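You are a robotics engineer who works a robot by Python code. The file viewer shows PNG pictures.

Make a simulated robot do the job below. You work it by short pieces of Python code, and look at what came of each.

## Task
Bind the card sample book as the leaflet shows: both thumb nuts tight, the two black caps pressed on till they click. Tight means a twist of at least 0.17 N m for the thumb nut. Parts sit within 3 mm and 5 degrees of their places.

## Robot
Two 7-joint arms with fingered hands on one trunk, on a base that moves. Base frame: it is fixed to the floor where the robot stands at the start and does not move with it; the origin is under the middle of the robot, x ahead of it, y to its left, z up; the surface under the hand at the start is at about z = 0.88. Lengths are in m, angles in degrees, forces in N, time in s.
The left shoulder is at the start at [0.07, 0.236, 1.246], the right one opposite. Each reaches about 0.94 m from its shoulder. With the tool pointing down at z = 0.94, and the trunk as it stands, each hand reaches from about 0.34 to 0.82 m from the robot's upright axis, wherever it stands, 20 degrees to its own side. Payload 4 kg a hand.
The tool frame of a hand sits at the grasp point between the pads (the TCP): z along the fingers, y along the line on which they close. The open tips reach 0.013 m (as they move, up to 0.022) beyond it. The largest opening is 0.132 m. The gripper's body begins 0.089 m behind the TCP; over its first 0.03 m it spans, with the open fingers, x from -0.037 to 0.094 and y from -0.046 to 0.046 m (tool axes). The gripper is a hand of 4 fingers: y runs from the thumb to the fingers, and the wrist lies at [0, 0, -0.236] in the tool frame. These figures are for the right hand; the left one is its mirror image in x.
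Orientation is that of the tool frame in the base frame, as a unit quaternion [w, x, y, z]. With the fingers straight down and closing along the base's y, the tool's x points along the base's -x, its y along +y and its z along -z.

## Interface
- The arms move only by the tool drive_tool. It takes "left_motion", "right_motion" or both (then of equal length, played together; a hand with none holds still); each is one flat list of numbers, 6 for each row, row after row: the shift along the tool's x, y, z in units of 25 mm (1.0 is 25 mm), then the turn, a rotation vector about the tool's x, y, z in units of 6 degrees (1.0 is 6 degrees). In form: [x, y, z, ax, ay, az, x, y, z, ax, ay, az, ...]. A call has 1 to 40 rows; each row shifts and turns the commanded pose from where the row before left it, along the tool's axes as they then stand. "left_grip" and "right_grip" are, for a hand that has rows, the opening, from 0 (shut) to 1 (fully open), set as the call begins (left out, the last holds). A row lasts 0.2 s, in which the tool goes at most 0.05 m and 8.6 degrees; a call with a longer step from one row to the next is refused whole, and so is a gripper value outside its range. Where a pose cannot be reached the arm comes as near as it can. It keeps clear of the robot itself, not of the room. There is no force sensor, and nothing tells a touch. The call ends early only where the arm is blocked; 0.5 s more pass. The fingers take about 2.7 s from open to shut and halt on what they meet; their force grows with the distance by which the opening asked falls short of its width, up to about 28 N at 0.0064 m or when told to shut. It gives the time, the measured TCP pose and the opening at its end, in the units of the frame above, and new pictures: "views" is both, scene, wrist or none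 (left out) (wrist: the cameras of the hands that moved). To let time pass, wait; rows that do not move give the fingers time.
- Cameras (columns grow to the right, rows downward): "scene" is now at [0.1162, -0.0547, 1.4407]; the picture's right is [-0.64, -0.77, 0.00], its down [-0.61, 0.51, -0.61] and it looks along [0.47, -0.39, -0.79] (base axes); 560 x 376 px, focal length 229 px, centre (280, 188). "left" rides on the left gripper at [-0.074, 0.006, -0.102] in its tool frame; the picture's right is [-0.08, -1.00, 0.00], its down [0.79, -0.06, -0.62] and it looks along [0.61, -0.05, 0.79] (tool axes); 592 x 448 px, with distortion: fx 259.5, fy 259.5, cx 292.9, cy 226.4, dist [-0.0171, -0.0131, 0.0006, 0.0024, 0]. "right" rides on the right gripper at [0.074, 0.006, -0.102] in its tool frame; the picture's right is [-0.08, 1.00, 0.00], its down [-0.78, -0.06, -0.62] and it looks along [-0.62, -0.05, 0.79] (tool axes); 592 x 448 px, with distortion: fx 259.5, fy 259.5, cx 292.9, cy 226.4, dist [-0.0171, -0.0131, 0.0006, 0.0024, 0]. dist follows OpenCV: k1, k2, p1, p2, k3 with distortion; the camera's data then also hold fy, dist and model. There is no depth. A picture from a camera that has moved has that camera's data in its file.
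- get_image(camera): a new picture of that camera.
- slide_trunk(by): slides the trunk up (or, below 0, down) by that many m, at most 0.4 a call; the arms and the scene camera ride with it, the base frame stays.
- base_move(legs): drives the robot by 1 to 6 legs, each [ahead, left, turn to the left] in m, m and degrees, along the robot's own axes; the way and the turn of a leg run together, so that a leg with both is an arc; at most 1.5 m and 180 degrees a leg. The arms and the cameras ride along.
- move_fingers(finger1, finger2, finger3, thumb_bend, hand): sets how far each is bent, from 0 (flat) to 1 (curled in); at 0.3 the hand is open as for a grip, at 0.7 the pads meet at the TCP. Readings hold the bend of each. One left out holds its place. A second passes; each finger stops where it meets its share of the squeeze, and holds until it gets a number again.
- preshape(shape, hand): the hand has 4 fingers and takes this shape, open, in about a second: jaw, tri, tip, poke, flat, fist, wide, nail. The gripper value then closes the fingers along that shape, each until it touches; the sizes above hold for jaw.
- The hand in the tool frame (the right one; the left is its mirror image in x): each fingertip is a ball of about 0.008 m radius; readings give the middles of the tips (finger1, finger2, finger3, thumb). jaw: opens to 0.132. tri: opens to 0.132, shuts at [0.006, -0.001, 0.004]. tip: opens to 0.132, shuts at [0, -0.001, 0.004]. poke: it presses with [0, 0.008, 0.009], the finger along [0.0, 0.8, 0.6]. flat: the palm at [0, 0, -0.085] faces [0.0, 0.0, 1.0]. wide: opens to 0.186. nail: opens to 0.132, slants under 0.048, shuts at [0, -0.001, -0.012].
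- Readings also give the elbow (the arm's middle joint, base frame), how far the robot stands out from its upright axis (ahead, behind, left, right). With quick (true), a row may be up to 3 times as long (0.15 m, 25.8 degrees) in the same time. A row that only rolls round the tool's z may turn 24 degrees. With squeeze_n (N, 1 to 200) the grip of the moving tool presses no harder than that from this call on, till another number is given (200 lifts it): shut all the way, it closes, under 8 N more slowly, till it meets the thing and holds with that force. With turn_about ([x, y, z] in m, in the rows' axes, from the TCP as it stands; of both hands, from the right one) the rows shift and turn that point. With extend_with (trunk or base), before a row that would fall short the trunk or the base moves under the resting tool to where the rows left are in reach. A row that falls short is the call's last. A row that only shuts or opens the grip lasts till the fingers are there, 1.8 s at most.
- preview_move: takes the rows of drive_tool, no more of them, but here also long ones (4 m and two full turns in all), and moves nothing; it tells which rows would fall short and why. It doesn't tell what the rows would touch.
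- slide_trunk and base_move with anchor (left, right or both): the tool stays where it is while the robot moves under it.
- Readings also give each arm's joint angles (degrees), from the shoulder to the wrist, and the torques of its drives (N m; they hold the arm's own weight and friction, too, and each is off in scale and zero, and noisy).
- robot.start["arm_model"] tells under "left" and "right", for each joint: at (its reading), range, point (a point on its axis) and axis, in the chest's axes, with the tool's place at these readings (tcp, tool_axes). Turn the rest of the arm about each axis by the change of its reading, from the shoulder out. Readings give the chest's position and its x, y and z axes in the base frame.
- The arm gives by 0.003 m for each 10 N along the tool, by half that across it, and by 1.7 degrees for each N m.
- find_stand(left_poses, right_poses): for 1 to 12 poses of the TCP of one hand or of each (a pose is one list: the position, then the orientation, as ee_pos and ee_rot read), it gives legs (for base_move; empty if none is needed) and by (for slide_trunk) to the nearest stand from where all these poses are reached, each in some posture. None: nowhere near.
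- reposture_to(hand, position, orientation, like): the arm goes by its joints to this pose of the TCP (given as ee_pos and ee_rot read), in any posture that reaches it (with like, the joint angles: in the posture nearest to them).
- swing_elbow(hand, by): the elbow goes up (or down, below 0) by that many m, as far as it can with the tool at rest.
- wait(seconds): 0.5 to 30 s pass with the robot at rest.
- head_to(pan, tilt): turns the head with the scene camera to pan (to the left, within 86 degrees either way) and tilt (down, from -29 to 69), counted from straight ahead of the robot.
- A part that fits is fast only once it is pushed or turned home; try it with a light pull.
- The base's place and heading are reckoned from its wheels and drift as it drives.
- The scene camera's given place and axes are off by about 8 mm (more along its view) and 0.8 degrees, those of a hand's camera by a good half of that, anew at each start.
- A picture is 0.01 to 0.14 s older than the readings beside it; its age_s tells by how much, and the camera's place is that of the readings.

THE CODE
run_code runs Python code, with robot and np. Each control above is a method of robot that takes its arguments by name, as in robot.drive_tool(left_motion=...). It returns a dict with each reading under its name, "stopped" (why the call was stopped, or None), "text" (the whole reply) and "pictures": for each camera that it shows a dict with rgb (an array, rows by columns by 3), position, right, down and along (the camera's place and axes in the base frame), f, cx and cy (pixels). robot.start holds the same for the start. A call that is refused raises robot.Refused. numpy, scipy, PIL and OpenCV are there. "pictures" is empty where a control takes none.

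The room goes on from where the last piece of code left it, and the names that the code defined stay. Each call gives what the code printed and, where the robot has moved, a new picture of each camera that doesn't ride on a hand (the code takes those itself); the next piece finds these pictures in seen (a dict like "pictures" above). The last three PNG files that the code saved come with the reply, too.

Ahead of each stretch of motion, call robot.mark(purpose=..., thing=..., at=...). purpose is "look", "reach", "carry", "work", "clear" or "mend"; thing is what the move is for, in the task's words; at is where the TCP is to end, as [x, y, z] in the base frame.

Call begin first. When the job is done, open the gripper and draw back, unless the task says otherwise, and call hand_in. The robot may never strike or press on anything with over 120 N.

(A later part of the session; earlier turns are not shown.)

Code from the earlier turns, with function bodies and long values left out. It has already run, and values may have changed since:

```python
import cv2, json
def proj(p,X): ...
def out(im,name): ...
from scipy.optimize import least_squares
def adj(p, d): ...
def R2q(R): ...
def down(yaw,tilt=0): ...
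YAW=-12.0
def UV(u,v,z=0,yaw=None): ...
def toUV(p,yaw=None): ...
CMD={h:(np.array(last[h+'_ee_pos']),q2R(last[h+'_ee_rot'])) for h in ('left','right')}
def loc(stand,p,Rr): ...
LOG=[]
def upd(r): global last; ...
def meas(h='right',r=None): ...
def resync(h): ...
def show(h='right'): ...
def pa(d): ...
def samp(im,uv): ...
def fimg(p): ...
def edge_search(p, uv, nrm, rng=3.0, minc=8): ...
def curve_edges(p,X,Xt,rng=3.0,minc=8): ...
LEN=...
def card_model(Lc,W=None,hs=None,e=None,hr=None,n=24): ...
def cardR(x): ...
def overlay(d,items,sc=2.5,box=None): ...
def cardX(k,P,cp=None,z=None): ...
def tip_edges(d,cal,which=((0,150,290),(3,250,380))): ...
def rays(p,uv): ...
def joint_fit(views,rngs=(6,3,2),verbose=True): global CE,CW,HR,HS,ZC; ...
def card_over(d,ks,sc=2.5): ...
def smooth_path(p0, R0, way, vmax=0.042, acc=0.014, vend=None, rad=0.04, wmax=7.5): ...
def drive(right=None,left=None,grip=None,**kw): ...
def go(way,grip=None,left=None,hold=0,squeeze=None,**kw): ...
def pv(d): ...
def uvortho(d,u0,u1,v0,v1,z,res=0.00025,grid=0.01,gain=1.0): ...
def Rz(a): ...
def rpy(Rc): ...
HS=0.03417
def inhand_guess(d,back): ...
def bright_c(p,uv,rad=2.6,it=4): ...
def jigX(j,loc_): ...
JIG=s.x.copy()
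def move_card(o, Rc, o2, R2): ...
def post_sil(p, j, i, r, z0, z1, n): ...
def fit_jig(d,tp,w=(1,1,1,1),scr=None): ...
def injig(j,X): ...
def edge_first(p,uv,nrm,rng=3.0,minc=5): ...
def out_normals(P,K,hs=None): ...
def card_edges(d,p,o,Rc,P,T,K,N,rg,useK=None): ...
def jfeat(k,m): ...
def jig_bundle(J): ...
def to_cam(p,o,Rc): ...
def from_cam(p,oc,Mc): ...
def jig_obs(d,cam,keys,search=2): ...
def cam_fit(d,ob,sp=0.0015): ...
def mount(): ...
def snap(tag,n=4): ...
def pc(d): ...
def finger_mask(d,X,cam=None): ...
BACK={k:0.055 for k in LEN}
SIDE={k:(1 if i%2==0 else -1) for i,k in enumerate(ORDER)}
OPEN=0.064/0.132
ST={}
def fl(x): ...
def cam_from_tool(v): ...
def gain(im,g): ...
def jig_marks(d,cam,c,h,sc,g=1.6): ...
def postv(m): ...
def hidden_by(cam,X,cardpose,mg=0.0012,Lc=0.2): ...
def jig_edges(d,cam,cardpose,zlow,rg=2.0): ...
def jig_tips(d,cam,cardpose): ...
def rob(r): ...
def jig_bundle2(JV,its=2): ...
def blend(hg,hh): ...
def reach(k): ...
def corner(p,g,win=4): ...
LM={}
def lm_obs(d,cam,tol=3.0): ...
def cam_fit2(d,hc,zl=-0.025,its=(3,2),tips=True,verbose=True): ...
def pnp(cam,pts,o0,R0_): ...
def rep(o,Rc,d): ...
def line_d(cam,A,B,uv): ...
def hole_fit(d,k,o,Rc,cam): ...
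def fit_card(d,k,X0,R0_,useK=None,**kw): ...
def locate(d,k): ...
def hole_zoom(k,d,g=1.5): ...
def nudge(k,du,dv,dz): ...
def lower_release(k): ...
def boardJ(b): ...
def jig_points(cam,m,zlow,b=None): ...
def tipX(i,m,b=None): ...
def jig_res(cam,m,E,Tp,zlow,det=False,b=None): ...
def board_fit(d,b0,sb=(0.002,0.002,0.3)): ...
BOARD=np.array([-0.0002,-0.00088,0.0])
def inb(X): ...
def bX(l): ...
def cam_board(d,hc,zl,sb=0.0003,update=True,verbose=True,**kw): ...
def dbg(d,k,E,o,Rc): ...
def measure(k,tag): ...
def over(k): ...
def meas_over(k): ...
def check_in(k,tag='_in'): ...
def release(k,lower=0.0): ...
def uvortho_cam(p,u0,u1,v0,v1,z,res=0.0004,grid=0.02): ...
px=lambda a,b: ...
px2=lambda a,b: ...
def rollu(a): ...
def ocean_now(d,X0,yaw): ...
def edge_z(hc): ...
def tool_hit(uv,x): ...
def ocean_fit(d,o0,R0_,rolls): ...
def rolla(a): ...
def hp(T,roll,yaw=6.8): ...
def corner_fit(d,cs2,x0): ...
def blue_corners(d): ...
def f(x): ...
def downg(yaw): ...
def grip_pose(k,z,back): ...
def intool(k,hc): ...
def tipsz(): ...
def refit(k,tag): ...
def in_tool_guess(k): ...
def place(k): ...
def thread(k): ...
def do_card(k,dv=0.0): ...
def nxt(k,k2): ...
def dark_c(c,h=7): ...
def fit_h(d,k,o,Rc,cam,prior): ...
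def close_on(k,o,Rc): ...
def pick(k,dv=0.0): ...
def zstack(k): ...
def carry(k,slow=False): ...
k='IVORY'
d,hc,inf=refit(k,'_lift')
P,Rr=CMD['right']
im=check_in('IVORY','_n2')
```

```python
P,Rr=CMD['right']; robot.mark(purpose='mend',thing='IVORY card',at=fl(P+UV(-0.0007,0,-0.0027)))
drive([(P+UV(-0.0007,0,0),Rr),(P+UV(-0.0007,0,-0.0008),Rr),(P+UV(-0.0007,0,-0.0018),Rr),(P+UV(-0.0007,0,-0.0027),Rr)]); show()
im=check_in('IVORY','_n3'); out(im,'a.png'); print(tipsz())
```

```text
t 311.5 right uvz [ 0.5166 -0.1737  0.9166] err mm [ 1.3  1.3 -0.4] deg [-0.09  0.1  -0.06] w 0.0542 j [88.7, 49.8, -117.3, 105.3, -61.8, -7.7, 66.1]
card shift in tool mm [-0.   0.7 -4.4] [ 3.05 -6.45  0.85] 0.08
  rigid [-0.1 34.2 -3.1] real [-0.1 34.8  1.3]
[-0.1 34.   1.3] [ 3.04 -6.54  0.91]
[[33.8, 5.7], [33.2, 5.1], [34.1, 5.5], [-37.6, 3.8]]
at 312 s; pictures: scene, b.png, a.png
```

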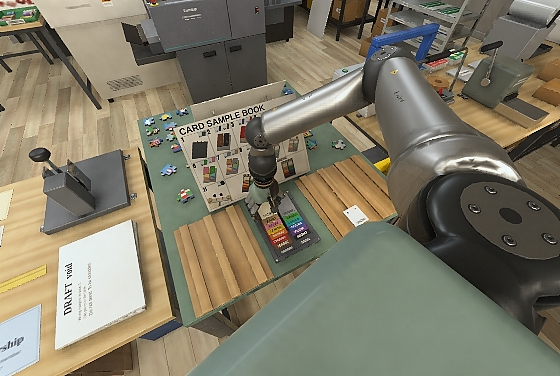

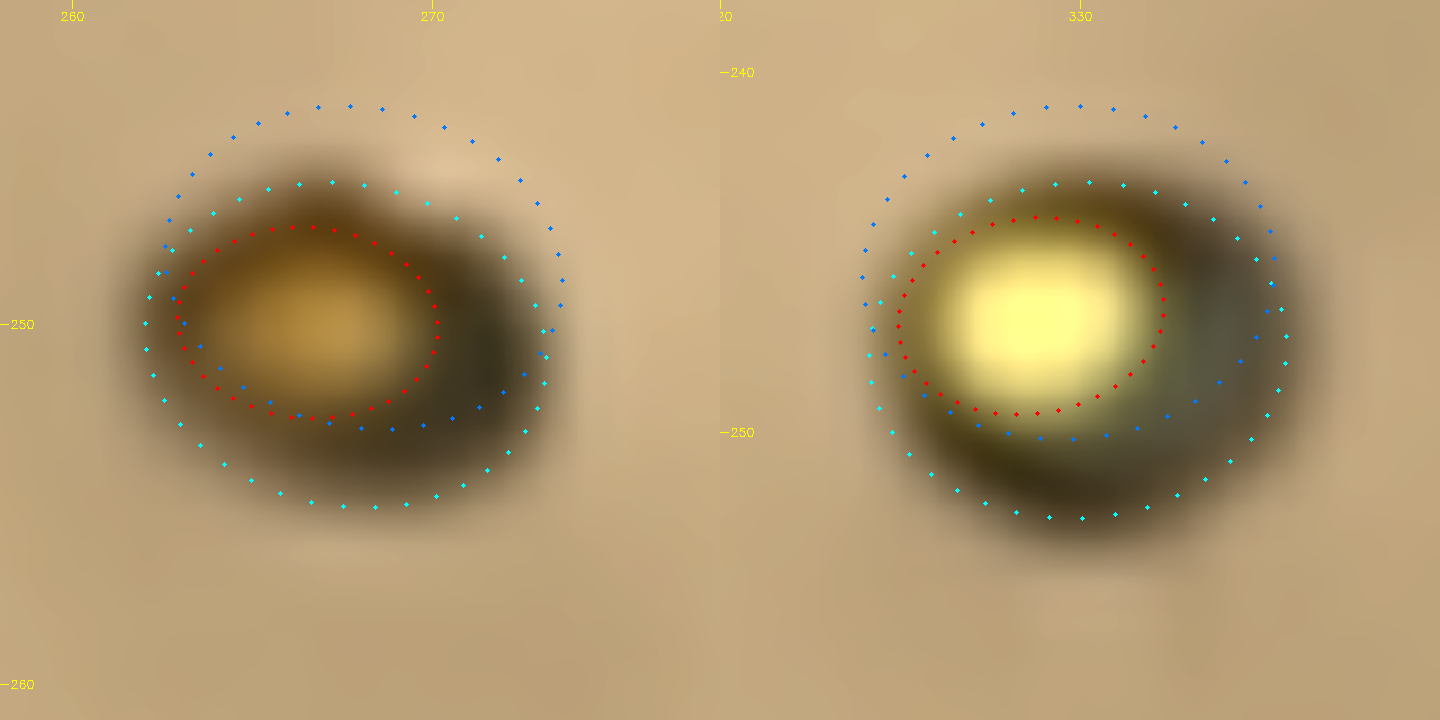

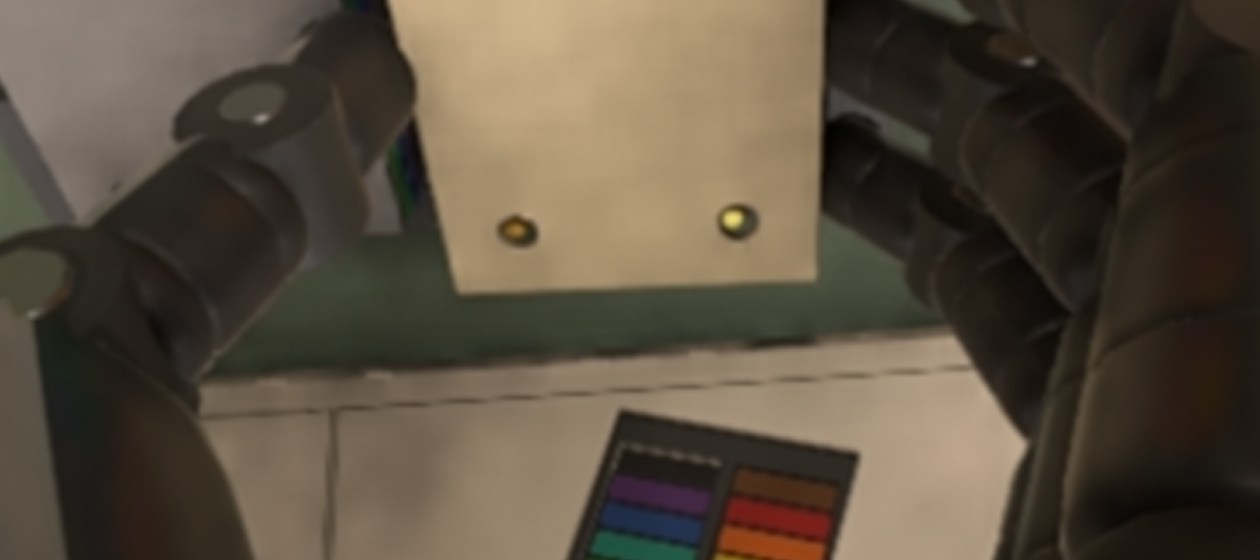

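```python
P,Rr=CMD['right']; drive([(P+UV(0,-0.0004,-0.0006),Rr),(P+UV(0,-0.0004,-0.0013),Rr)])
BACK['SNOW']=0.031
nxt('IVORY','SNOW')
```

```text
IVORY lies at [ -2.3  35.2 -11.1] [-0.04 -0.14 -0.33] 0.06 [60, 60, 12, 0, 0, 0] expected z -13.4 board [  0.6   -0.83 -23.25]
at 314 s; pictures: scene, b.png
```

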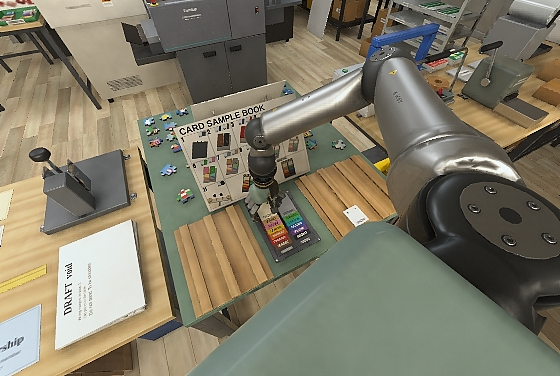

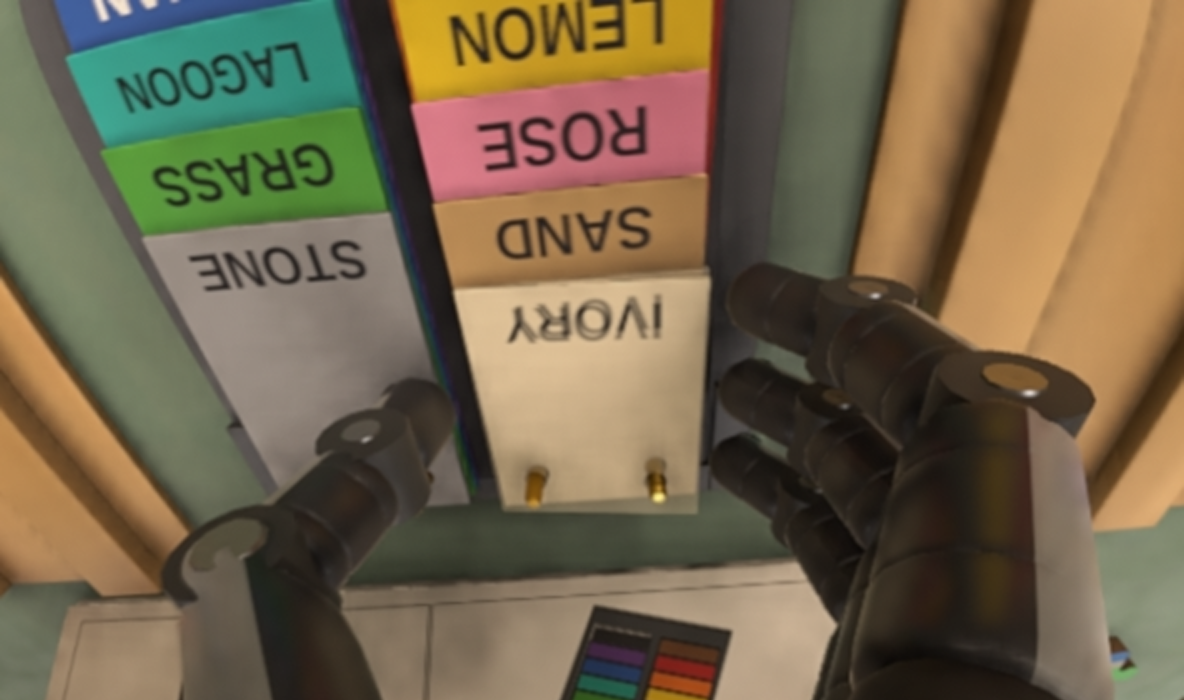

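```python
k='IVORY'; BOARD[:]=[-0.0001,-0.00078,-0.02]; d=snap(k+'_rel2',5)
cam_board(d,None,zstack(k)+0.003,sb=0.0003,update=False)
o,Rc,inf=fit_card(d,k,bX([0,SIDE[k]*HS,zstack(k)]),Rz(YAW+JIG[3]),rngs=(4,3,2),useK=(0,1,2),cam=pv(d),prior=(.002,.002,.003,3,3,2)); print(np.round(inb(o)*1e3,1),rpy(Rc),inf['res'],inf['n'],np.round(BOARD*1e3,2))
out(cv2.resize(d['p']['rgb'],None,fx=2,fy=2,interpolation=cv2.INTER_CUBIC)[:700],'b.png')
```

```text
board [ 0.08 -0.88 -0.02] {'p0+': (9, 1.37), 'p0-': (9, 0.17), 'p1+': (9, -0.1), 'p1-': (9, 0.2), 'p2+': (9, 0.25), 't0': [-0.3, -0.4], 't1': [-0.2, 1.0], 't2': [-3.2, -0.1]} {'A': [0.2, 0.1], 'B': [-0.1, -0.0]}
[ -0.2  34.8 -12.9] [-0.12  0.29 -0.24] 0.05 [60, 60, 12, 0, 0, 0] [ -0.1   -0.78 -20.  ]
at 314 s; pictures: b.png
```

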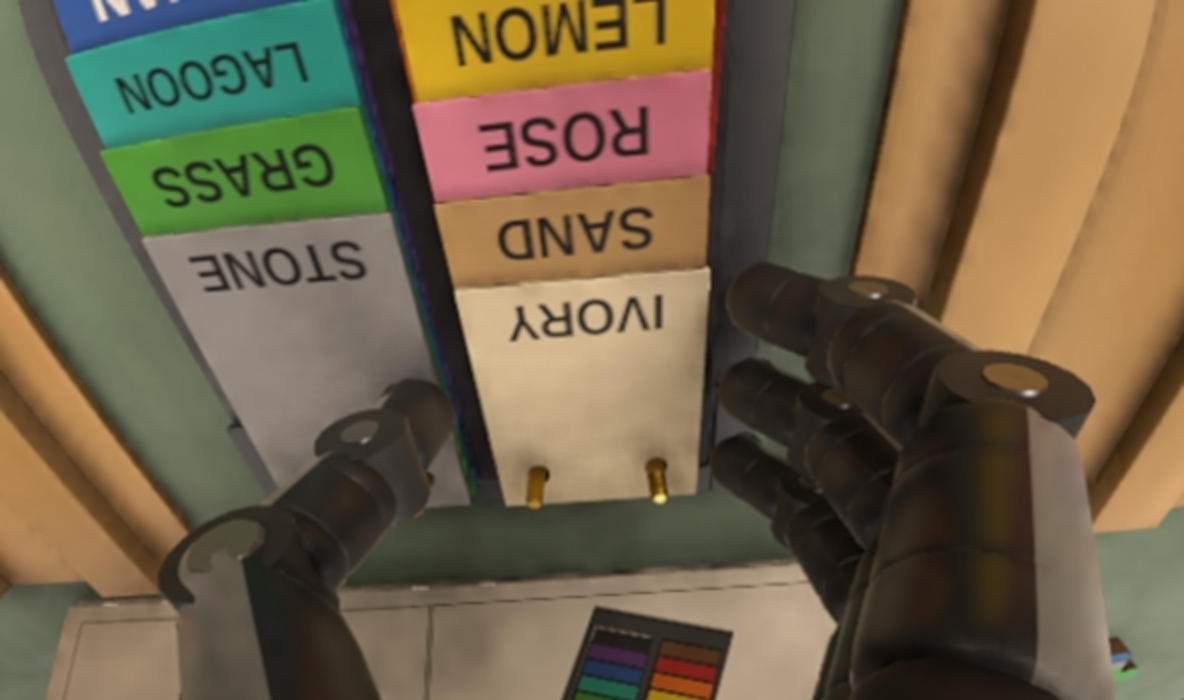

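```python
out(reach('SNOW'),'a.png'); print(tipsz())
def patch(cam,X,hu=0.008,hv=0.012,res=0.0003):
    us=np.arange(hu,-hu-1e-9,-res); vs=np.arange(hv,-hv-1e-9,-res); U,V=np.meshgrid(us,vs,indexing='ij')
    Pw=X+U[...,None]*UV(1,0,0)+V[...,None]*UV(0,1,0); uv=proj(cam,Pw).astype(np.float32)
    if uv.min()<1 or uv[...,0].max()>590 or uv[...,1].max()>446: return None
    return cv2.remap(cv2.cvtColor(cam['rgb'],cv2.COLOR_RGB2GRAY).astype(np.float32),uv[...,0],uv[...,1],cv2.INTER_CUBIC)
def label_pts():
    return [(kk,bX([-LEN[kk]+0.0122+0.009,SIDE[kk]*HS+dv_,zstack(kk)])) for kk in LEN for dv_ in (-0.013,0.0,0.013)]
def label_obs(cref,cnew,pts,m=0.004,res=0.0003,thr=0.9):
    ob=[]
    for kk,X in pts:
        a=patch(cref,X,0.0066,0.009); b=patch(cnew,X,0.0066+0.0039,0.009+0.0039)
        if a is None or b is None or a.std()<8: continue
        c=cv2.matchTemplate(b,a,cv2.TM_CCOEFF_NORMED); j,i=np.unravel_index(c.argmax(),c.shape)
        if c.max()<thr or min(i,j)==0 or i==c.shape[1]-1 or j==c.shape[0]-1: continue
        dj=0.5*(c[j-1,i]-c[j+1,i])/(c[j-1,i]-2*c[j,i]+c[j+1,i]); di=0.5*(c[j,i-1]-c[j,i+1])/(c[j,i-1]-2*c[j,i]+c[j,i+1])
        sh=UV(-(j+dj-(c.shape[0]-1)/2)*res,-(i+di-(c.shape[1]-1)/2)*res,0); ob.append((kk,X,proj(cnew,X+sh)))
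    return ob
def rel_refine(dref,d,pts=None,verbose=True):
    pts=pts or label_pts(); base=pa(d); d.setdefault('dv',np.zeros(6))
    lr=lm_obs(dref,pv(dref)); 
    for it in range(2):
        ob=label_obs(pv(dref),pv(d),pts); lm=lm_obs(d,pv(d))
        lmr={k_:uv-(lr[k_]-proj(pv(dref),LM[k_]) if k_ in lr else 0) for k_,uv in lm.items()}
        def f(dv):
            c=adj(base,dv); return np.concatenate([dv[:3]/0.0015,np.degrees(dv[3:])/0.12]+[rob((proj(c,LM[k_])-uv)/0.17) for k_,uv in lmr.items()]+[rob((proj(c,X)-uv)/0.2) for _,X,uv in ob])
        s=least_squares(f,d['dv'],x_scale=1e-3); d['dv']=s.x
    if verbose: print('  labels',len(ob),sorted(set(o_[0] for o_ in ob)),'rms',np.round(np.sqrt(np.mean([np.sum((proj(pv(d),X)-uv)**2) for _,X,uv in ob])),2) if ob else None,'lm',list(lmr),'sd',np.round(np.sqrt(np.diag(np.linalg.inv(s.jac.T@s.jac)))[:3]*1e3,2))
    return len(ob)
# test on the IVORY pictures
dh=[x for x in LOG if x['tag']=='IVORY_hov'][-1]
for t in ('IVORY_over','IVORY_in','IVORY_n','IVORY_n2','IVORY_n3'):
    dd=[x for x in LOG if x['tag']==t][-1]; rel_refine(dh,dd)
    o_,R_,i_=fit_card(dd,'IVORY',*from_cam(pv(dd),*ST['IVORY']['hb']),rngs=(8,5,3,2),cam=pv(dd),useK=(0,1,2),prior=(0.002,0.002,0.004,3,5,1)); print(t,np.round(inb(o_)*1e3,1))
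```

```text
t 317.5 right uvz [ 0.3542 -0.4427  0.9231] err mm [-0.8  0.2  0.1] deg [ 0.04  0.02 -0.13] w 0.064 j [95.2, 104.7, -124.9, 118.5, -63.5, -14.0, 20.2]
SNOW at [ 0.3879 -0.4431  0.8948] [0.04 0.38 2.9 ] expected [ 0.386  -0.4428  2.6   ] 0.06 [60, 60, 12, 0, 12, 12] [-0.02, -0.01, 0.04, None, -0.19, -0.21] 34.8
[[39.7, 4.9], [40.4, 5.0], [39.8, 4.7], [-41.9, 4.2]]
  labels 8 ['GRASS', 'LAGOON', 'STONE'] rms 0.04 lm ['A', 'B'] sd [0.26 0.27 0.09]
IVORY_over [ 0.7 33.   6.5]
  labels 8 ['GRASS', 'LAGOON', 'STONE'] rms 0.04 lm ['A', 'B'] sd [0.25 0.27 0.09]
IVORY_in [-0.4 36.4  2.2]
  labels 8 ['GRASS', 'LAGOON', 'STONE'] rms 0.05 lm ['A', 'B'] sd [0.24 0.26 0.09]
IVORY_n [-1.5 34.4  2.6]
  labels 7 ['GRASS', 'LAGOON', 'STONE'] rms 0.04 lm ['A', 'B'] sd [0.25 0.26 0.09]
IVORY_n2 [ 1.2 34.   2.5]
  labels 8 ['GRASS', 'LAGOON', 'STONE'] rms 0.03 lm ['A', 'B'] sd [0.24 0.26 0.09]
IVORY_n3 [ 0.4 35.   1. ]
at 317 s; pictures: scene, a.png
```

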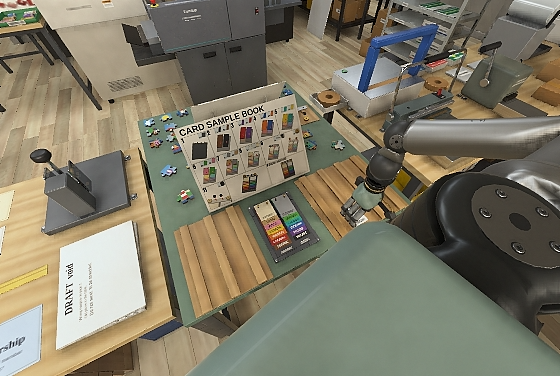

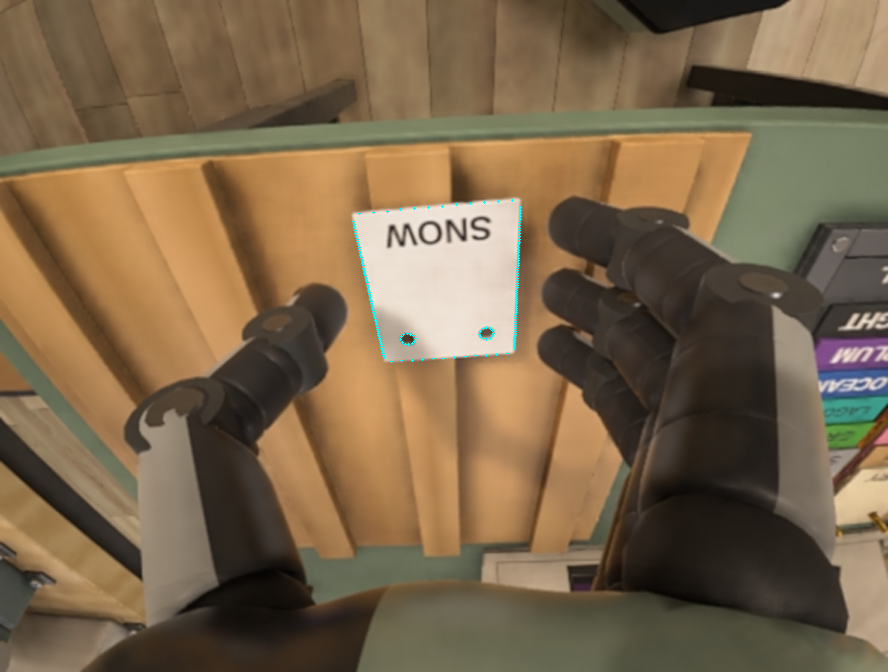

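```python
def meas_over2(k,tag='_over'):
    hc=ST[k]['hb']; d2=snap(k+tag,6)
    o,Rc,inf=fit_card(d2,k,*from_cam(pa(d2),*hc),rngs=(5,2.5,2),cam=pa(d2),prior=(0.003,0.003,0.003,3,3,2)); h2=to_cam(pa(d2),o,Rc)
    if np.linalg.norm(h2[0]-hc[0])<0.001: hc=(0.5*(hc[0]+h2[0]),h2[1])
    else: print('card moved',np.round((h2[0]-hc[0])*1e3,1)); hc=h2
    ST[k]['hb']=hc; n=rel_refine(ST[k]['d'],d2)
    o,Rc=from_cam(pv(d2),*hc); ST[k]['d_over']=d2; q_=inb(o); ST[k]['q']=q_
    ST[k]['over_ok']=inf['res']<0.2 and abs(q_[0])<0.003 and abs(q_[1]-SIDE[k]*HS)<0.003 and 0.003<q_[2]<0.011 and n>=3
    print(k,'over',np.round(q_*1e3,1),rpy(Rc),'err',np.round(toUV(pv(d2)['position']-pc(d2)['position'])*1e3,1),inf['res'],intool(k,hc))
    return overlay(d2,[],3.5,(120,185,480,345))[:560,:1260]
meas_over=meas_over2
k='SNOW'
ok=pick(k); print(ok)
```

```text
t 318.7 right uvz [ 0.3565 -0.443   0.8984] err mm [0.  0.8 0.2] deg [-0.2   0.1  -0.07] w 0.064 j [87.0, 100.6, -123.5, 116.0, -56.0, -13.9, 19.8]
open: in tool x -29.8 y -1.4 finger edge 3.2 thumb edge 2.4 pitch 0.3 yaw -0.1 0.1
open: in tool x -30.0 y -1.7 finger edge 3.2 thumb edge 2.3 pitch 0.2 yaw -0.2 0.08
grip 320.4 0.0547 [[35.4, 5.0], [34.6, 4.5], [35.7, 5.0], [-37.7, 2.6]]
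in tool x -30.0 y -3.1 finger edge 3.7 thumb edge 3.0 pitch 0.4 yaw 0.2 [0.27 0.33 3.06] 0.09 [31, 43, 12, 0, 11, 12]
True
at 320 s; pictures: scene, a.png
```

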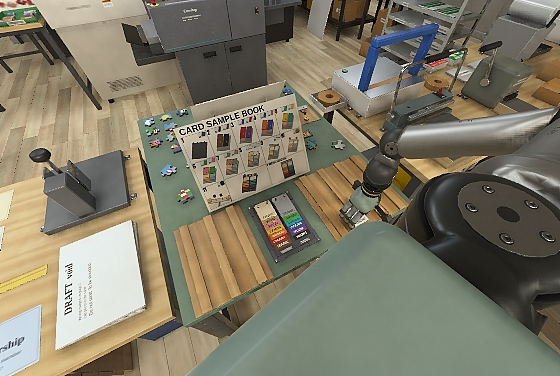

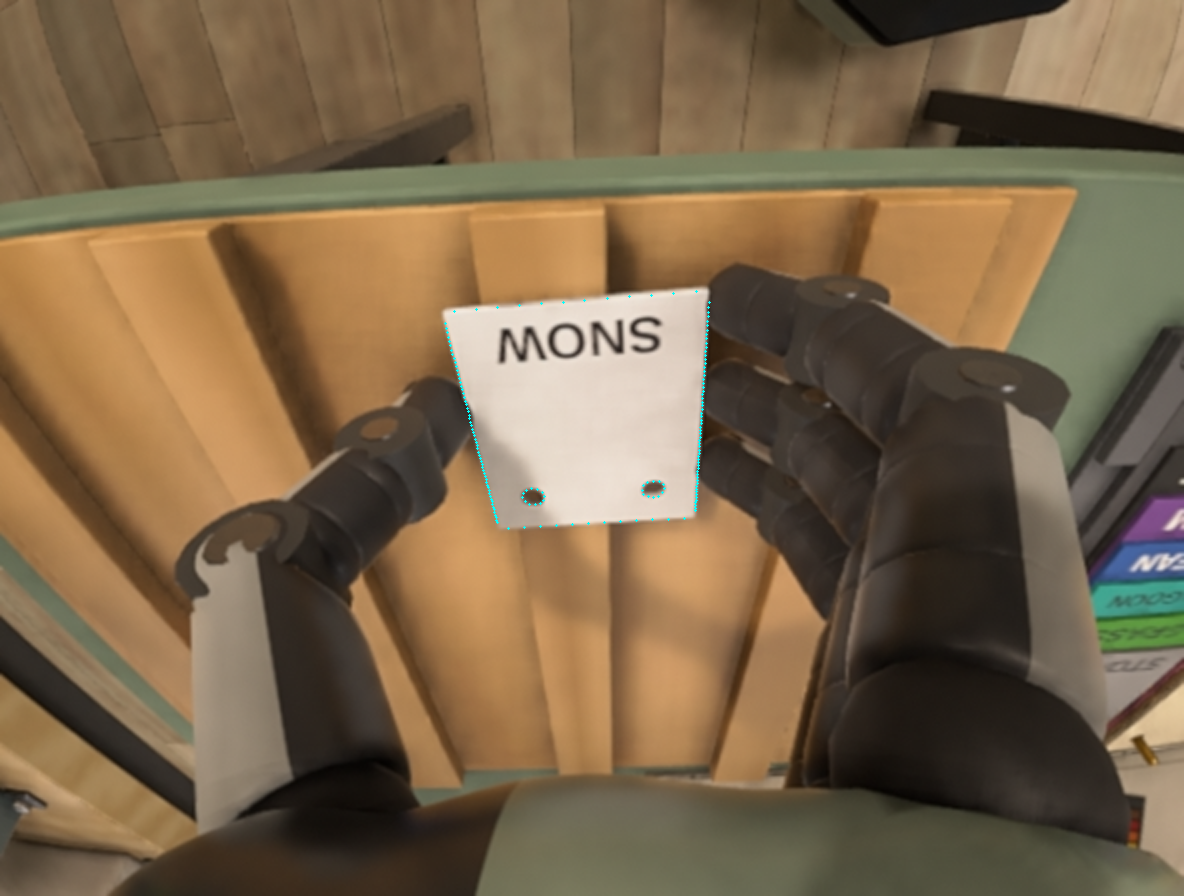

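```python
ims=[carry(k)]
if ST[k]['hov_ok']: ims.append(over(k))
out(np.vstack(ims),'a.png')
```

```text
t 323.2 right uvz [ 0.4844 -0.2401  0.9276] err mm [ 1.2  1.  -1.4] deg [ 0.01  0.22 -0.07] w 0.0545 j [87.4, 62.9, -114.9, 112.4, -64.0, -10.7, 59.0]
  board [-0.01 -0.72 -0.02] {'p1+': (3, -0.07), 'p1-': (9, -0.01), 'p2+': (8, -0.0), 'p2-': (9, -0.08), 'p3+': (9, 0.63), 'p3-': (8, 0.44), 's1': (16, 0.13), 't1': [0.2, 0.1], 't2': [-0.1, -0.4], 't3': [-0.0, 1.0]} {'A': [-0.0, 0.1], 'C': [0.1, -0.2]}
SNOW hover [-30.2 -30.6   7.1] [-0.52  0.14  0.38] in tool [-0.0298 -0.0019  0.0032] 0.06 [27, 45, 12, 0, 12, 12] [-0.02, 0.01, 0.05, None, -0.15, 0.06]
in tool x -29.8 y -2.0 finger edge 4.1 thumb edge 2.4 pitch -0.1 yaw 0.2 [[35.4, 5.0], [34.6, 4.5], [35.5, 6.0], [-37.7, 2.6]]
t 324.2 right uvz [ 0.5145 -0.2421  0.9274] err mm [ 0.8  1.4 -0.6] deg [ 0.01  0.22 -0.09] w 0.0545 j [87.2, 60.7, -113.9, 106.4, -64.0, -7.9, 55.8]
  labels 1 ['ROSE'] rms 0.06 lm ['A', 'C'] sd [0.35 0.4  0.16]
SNOW over [  0.4 -33.8   6.3] [-0.68  0.55  0.28] err [ 2.   1.5 -0.5] 0.06 in tool x -29.9 y -1.9 finger edge 4.0 thumb edge 2.2 pitch 0.3 yaw 0.1
at 324 s; pictures: scene, a.png
```

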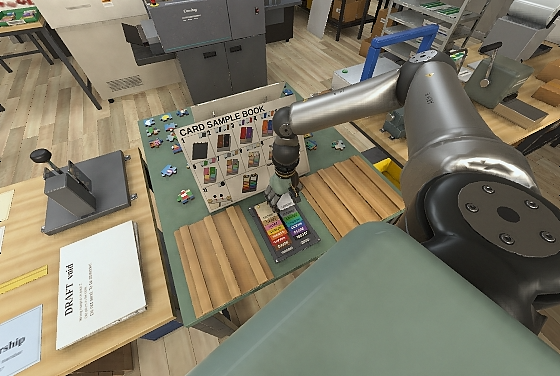

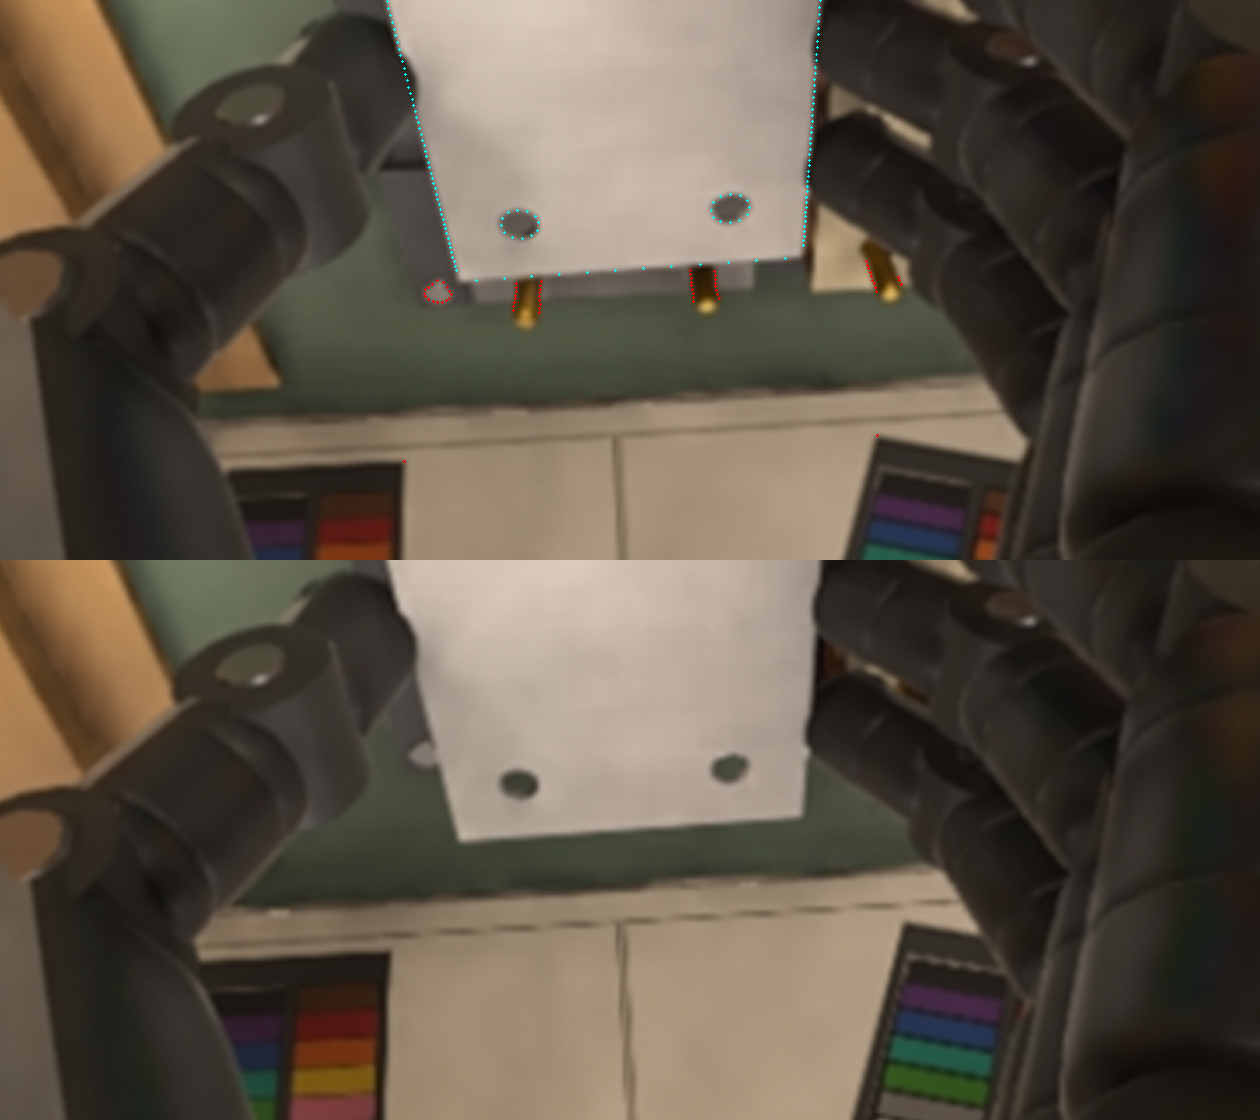

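```python
q_=ST[k]['q']; P,Rr=CMD['right']; P1=P+UV(0,0.0002,0)
drive([(P1+[0,0,z-q_[2]],Rr) for z in (0.0055,0.0042,0.0025,0.0006,-0.0010)]); show()
im=check_in(k); out(im,'a.png')
dd=ST[k]['d_in']; rel_refine(ST[k]['d'],dd); o_,R_,i_=fit_card(dd,k,*from_cam(pv(dd),*ST[k]['hb']),rngs=(8,5,3,2),cam=pv(dd),useK=(0,1,2),prior=(0.002,0.002,0.004,3,5,1)); print(np.round(inb(o_)*1e3,1))
```

```text
t 325.4 right uvz [ 0.5152 -0.2435  0.9204] err mm [ 1.5 -0.2 -0.3] deg [ 0.01  0.22 -0.09] w 0.0545 j [86.4, 60.3, -114.1, 105.4, -63.2, -8.1, 55.1]
card shift in tool mm [ 0.1  0.  -0.2] [-0.65  0.35  0.35] 0.05
  rigid [  1.2 -34.8  -0.6] real [  1.1 -34.8  -0.5]
[  1.1 -35.5  -0.5] [-0.59  0.25  0.3 ]
  labels 1 ['ROSE'] rms 0.03 lm ['A', 'C'] sd [0.34 0.39 0.12]
[  1.1 -34.8  -0.3]
at 325 s; pictures: scene, b.png, a.png
```

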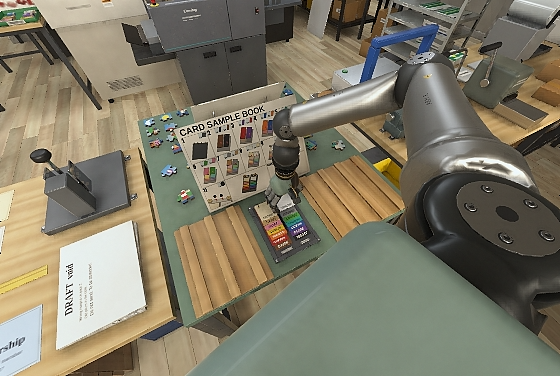

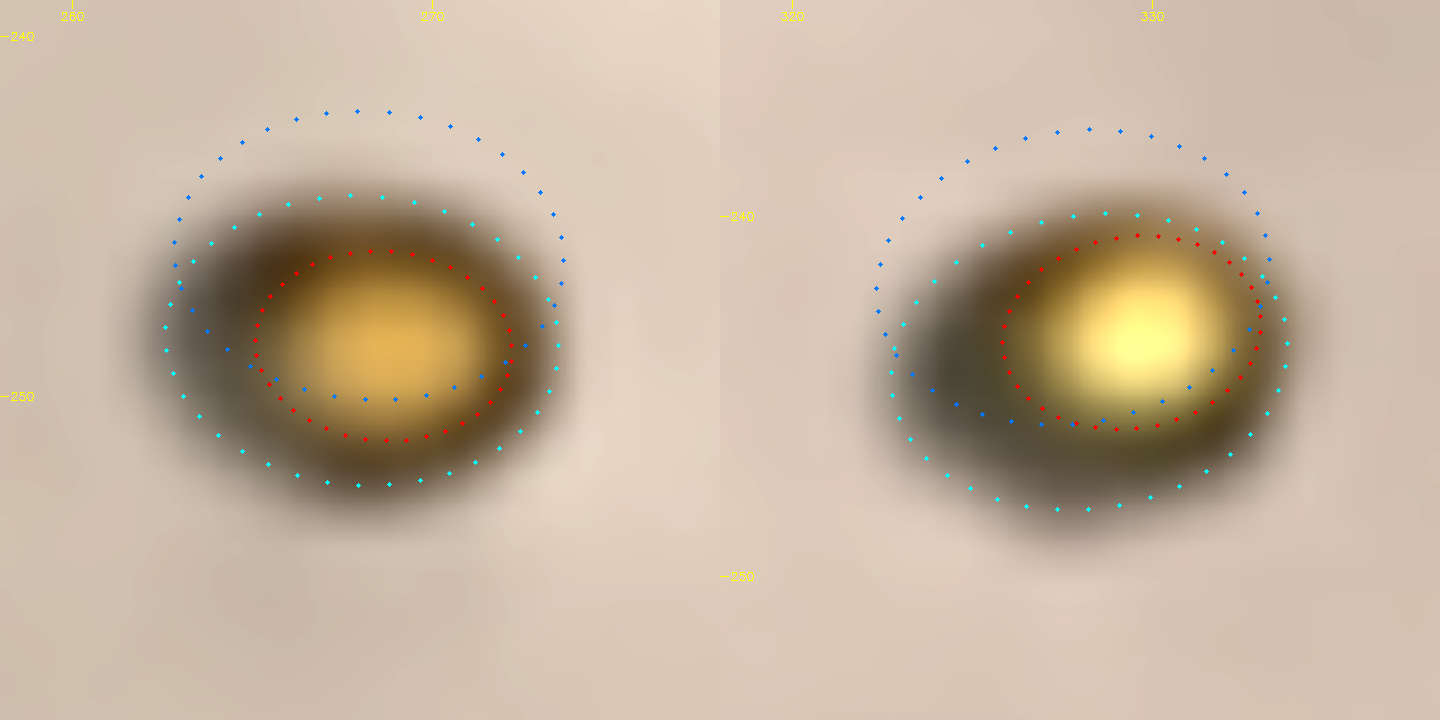

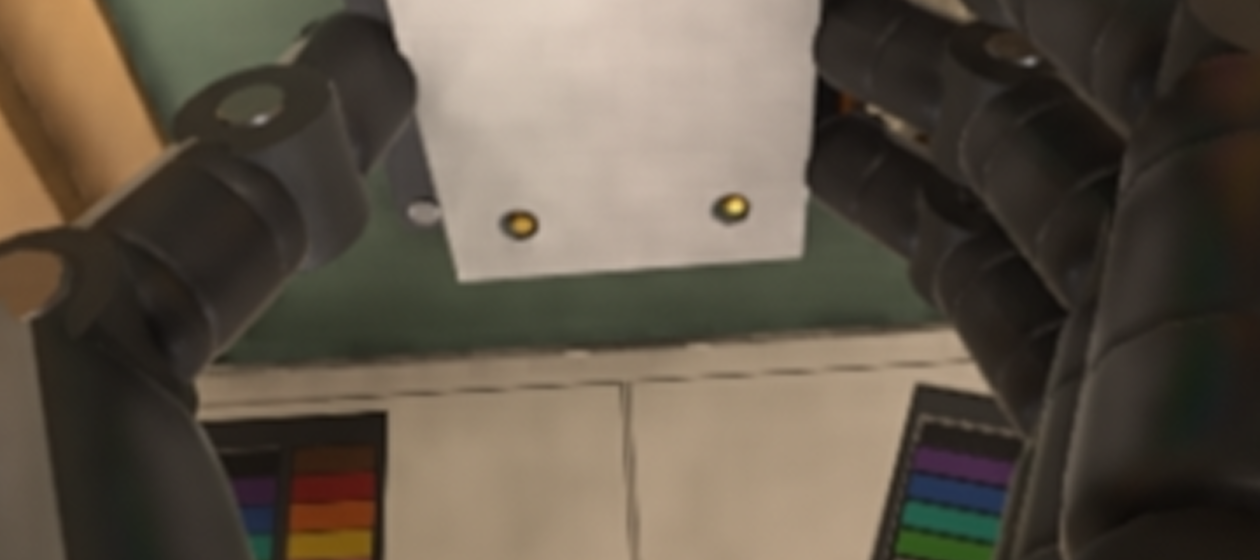

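```python
robot.mark(purpose='clear',thing='SNOW card',at=fl(UV(0.45,-0.209,0.94)))
drive([CMD['right']],grip=0.0625/0.132); drive([CMD['right']]); d=snap('SNOW_rel',4)
out(cv2.resize(d['p']['rgb'],None,fx=2,fy=2,interpolation=cv2.INTER_CUBIC)[:700],'b.png')
cam_board(d,None,zstack(k)+0.003,sb=0.0003,update=False)
o,Rc,inf=fit_card(d,k,bX([0,SIDE[k]*HS,zstack(k)]),Rz(YAW+JIG[3]),rngs=(4,3,2),useK=(0,1,2),cam=pv(d),prior=(.002,.002,.003,3,3,2)); print(np.round(inb(o)*1e3,1),rpy(Rc),inf['res'],inf['n'])
if abs(inb(o)[2]-zstack(k))<0.002:
    P,Rr=CMD['right']; go([(P+[0,0,0.026],Rr),(UV(0.432,-0.200,0.950),down(YAW+0.4))],acc=0.010,rad=0.018,vend=0.005,hold=1,grip=OPEN)
    d=snap('stack_view',8); out(cv2.resize(d['p']['rgb'],None,fx=2.4,fy=2.4,interpolation=cv2.INTER_CUBIC),'a.png')
```

```text
board [ 0.1  -0.61 -0.02] {'p2+': (9, 0.07), 'p2-': (9, 0.03), 'p3+': (9, 0.61), 'p3-': (9, 0.52), 's1': (16, 0.1), 't2': [-0.1, -0.1], 't3': [-0.0, -0.2]} {'A': [-0.0, 0.1], 'C': [0.1, 0.1]}
[  0.4 -34.6 -13.5] [-0.23  0.45  0.26] 0.05 [60, 60, 12, 0, 0, 0]
t 328.7 right uvz [ 0.4326 -0.1991  0.9478] err mm [ 0.6  0.9 -2.2] deg [-0.11 -0.01 -0.22] w 0.0632 j [89.5, 59.9, -115.2, 124.5, -68.6, -14.6, 73.9]
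at 329 s; pictures: scene, b.png, a.png
```

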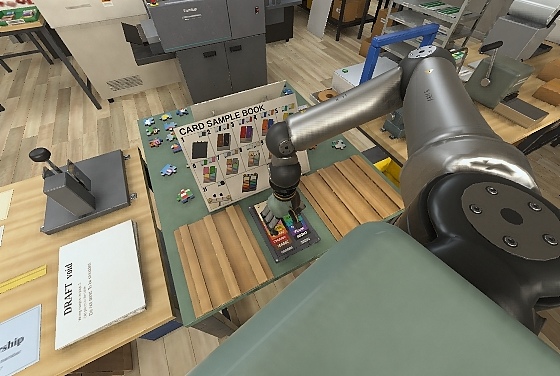

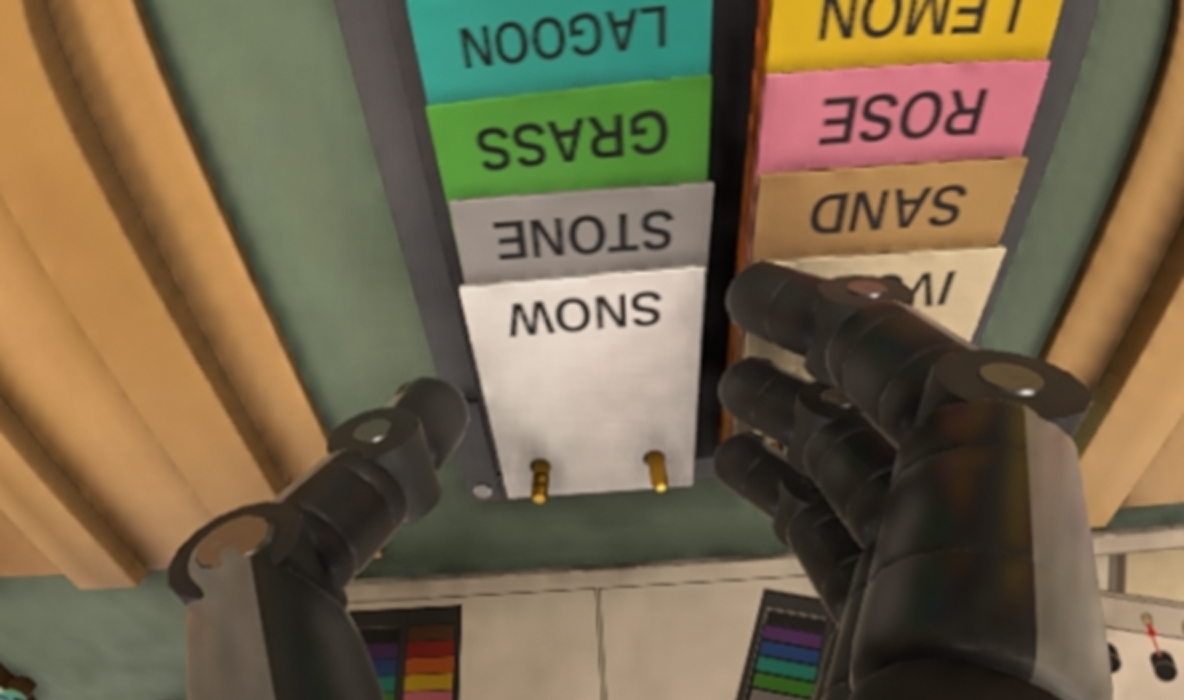

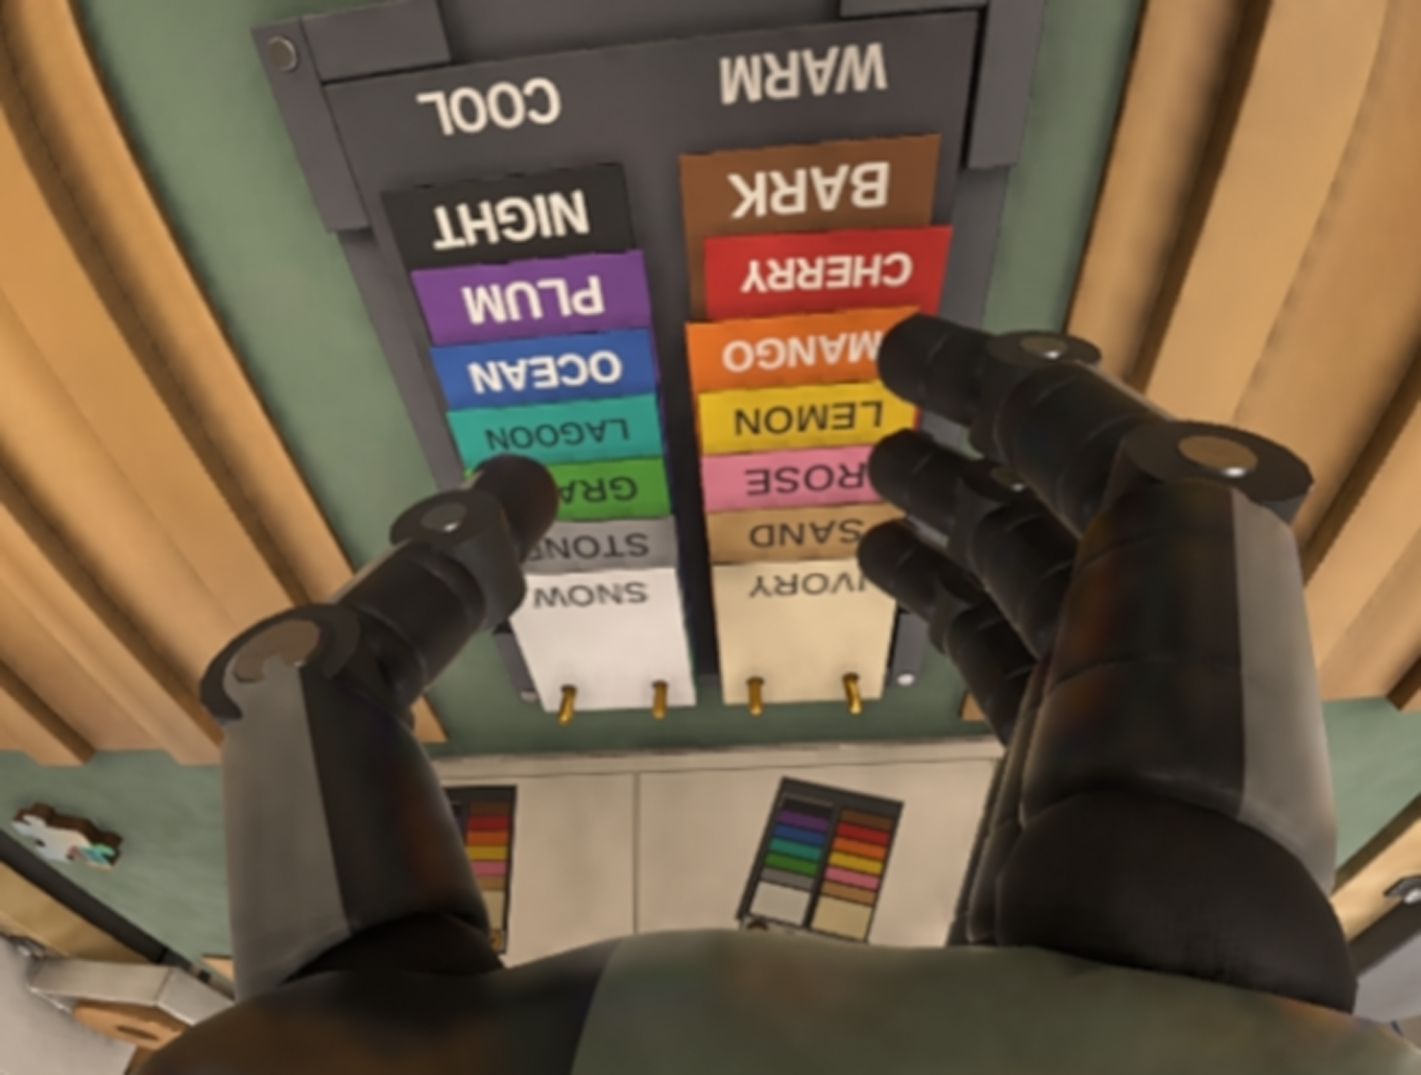

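```python
d=LOG[-1]; cam_board(d,None,-0.0105,sb=0.0003,update=True); cam=pv(d); DREF=d
def card_off(d,kk,verbose=True):
    cam=pv(d); im=cam['rgb'].astype(np.float32); res=[]
    x=-LEN[kk]+0.0122+0.006
    for sg in (1,-1):
        ys=SIDE[kk]*HS+sg*0.0293+np.arange(-0.008,0.008,0.0001); prof=np.zeros((len(ys),3))
        for dx in (-0.003,-0.0015,0,0.0015,0.003):
            uv=proj(cam,np.array([bX([x+dx,y,zstack(kk)]) for y in ys])).astype(np.float32); prof+=cv2.remap(im,uv[None,:,0],uv[None,:,1],cv2.INTER_CUBIC)[0]/5
        inner=prof[ys*sg<sg*(SIDE[kk]*HS+sg*0.0293)-0.0065].mean(0) if False else None
        res.append((ys,prof))
    return res
rows=[]
for kk in LEN:
    r_=card_off(d,kk); im=np.hstack([np.repeat(r_[0][1][::-1][None],26,0),np.zeros((26,10,3)),np.repeat(r_[1][1][::-1][None],26,0)]); im=cv2.resize(gain(im,1.3),None,fx=3,fy=1.6,interpolation=cv2.INTER_NEAREST)
    for c0 in (0,170*3):
        for m in (-3,0,3): cv2.line(im,(c0+240+m*30,0),(c0+240+m*30,10),(0,255,255),1)
    cv2.putText(im,kk,(4,36),0,0.5,(255,255,255),1); rows.append(im)
out(np.vstack([rows[i] for i in range(0,14,2)]+[rows[i] for i in range(1,14,2)]),'a.png')
out(uvortho_cam(cam,0.36,0.57,-0.30,-0.12,0.893,res=0.0002,grid=0.02),'b.png')
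```

```text
board [-0.25 -0.72 -0.02] {'p0+': (9, 0.86), 'p0-': (9, 0.3), 'p1+': (9, -0.15), 'p1-': (9, -0.06), 'p2+': (9, 0.05), 'p2-': (9, -0.04), 'p3+': (9, 0.43), 'p3-': (9, 0.38), 's0': (16, -0.07), 's1': (16, -0.05), 't0': [0.2, -0.1], 't1': [-0.0, 0.5], 't2': [-0.1, 1.0], 't3': [-0.8, 1.9]} {'A': [-0.1, 0.0], 'B': [-0.0, -0.0], 'C': [0.0, -0.3]}
at 329 s; pictures: a.png, b.png
```

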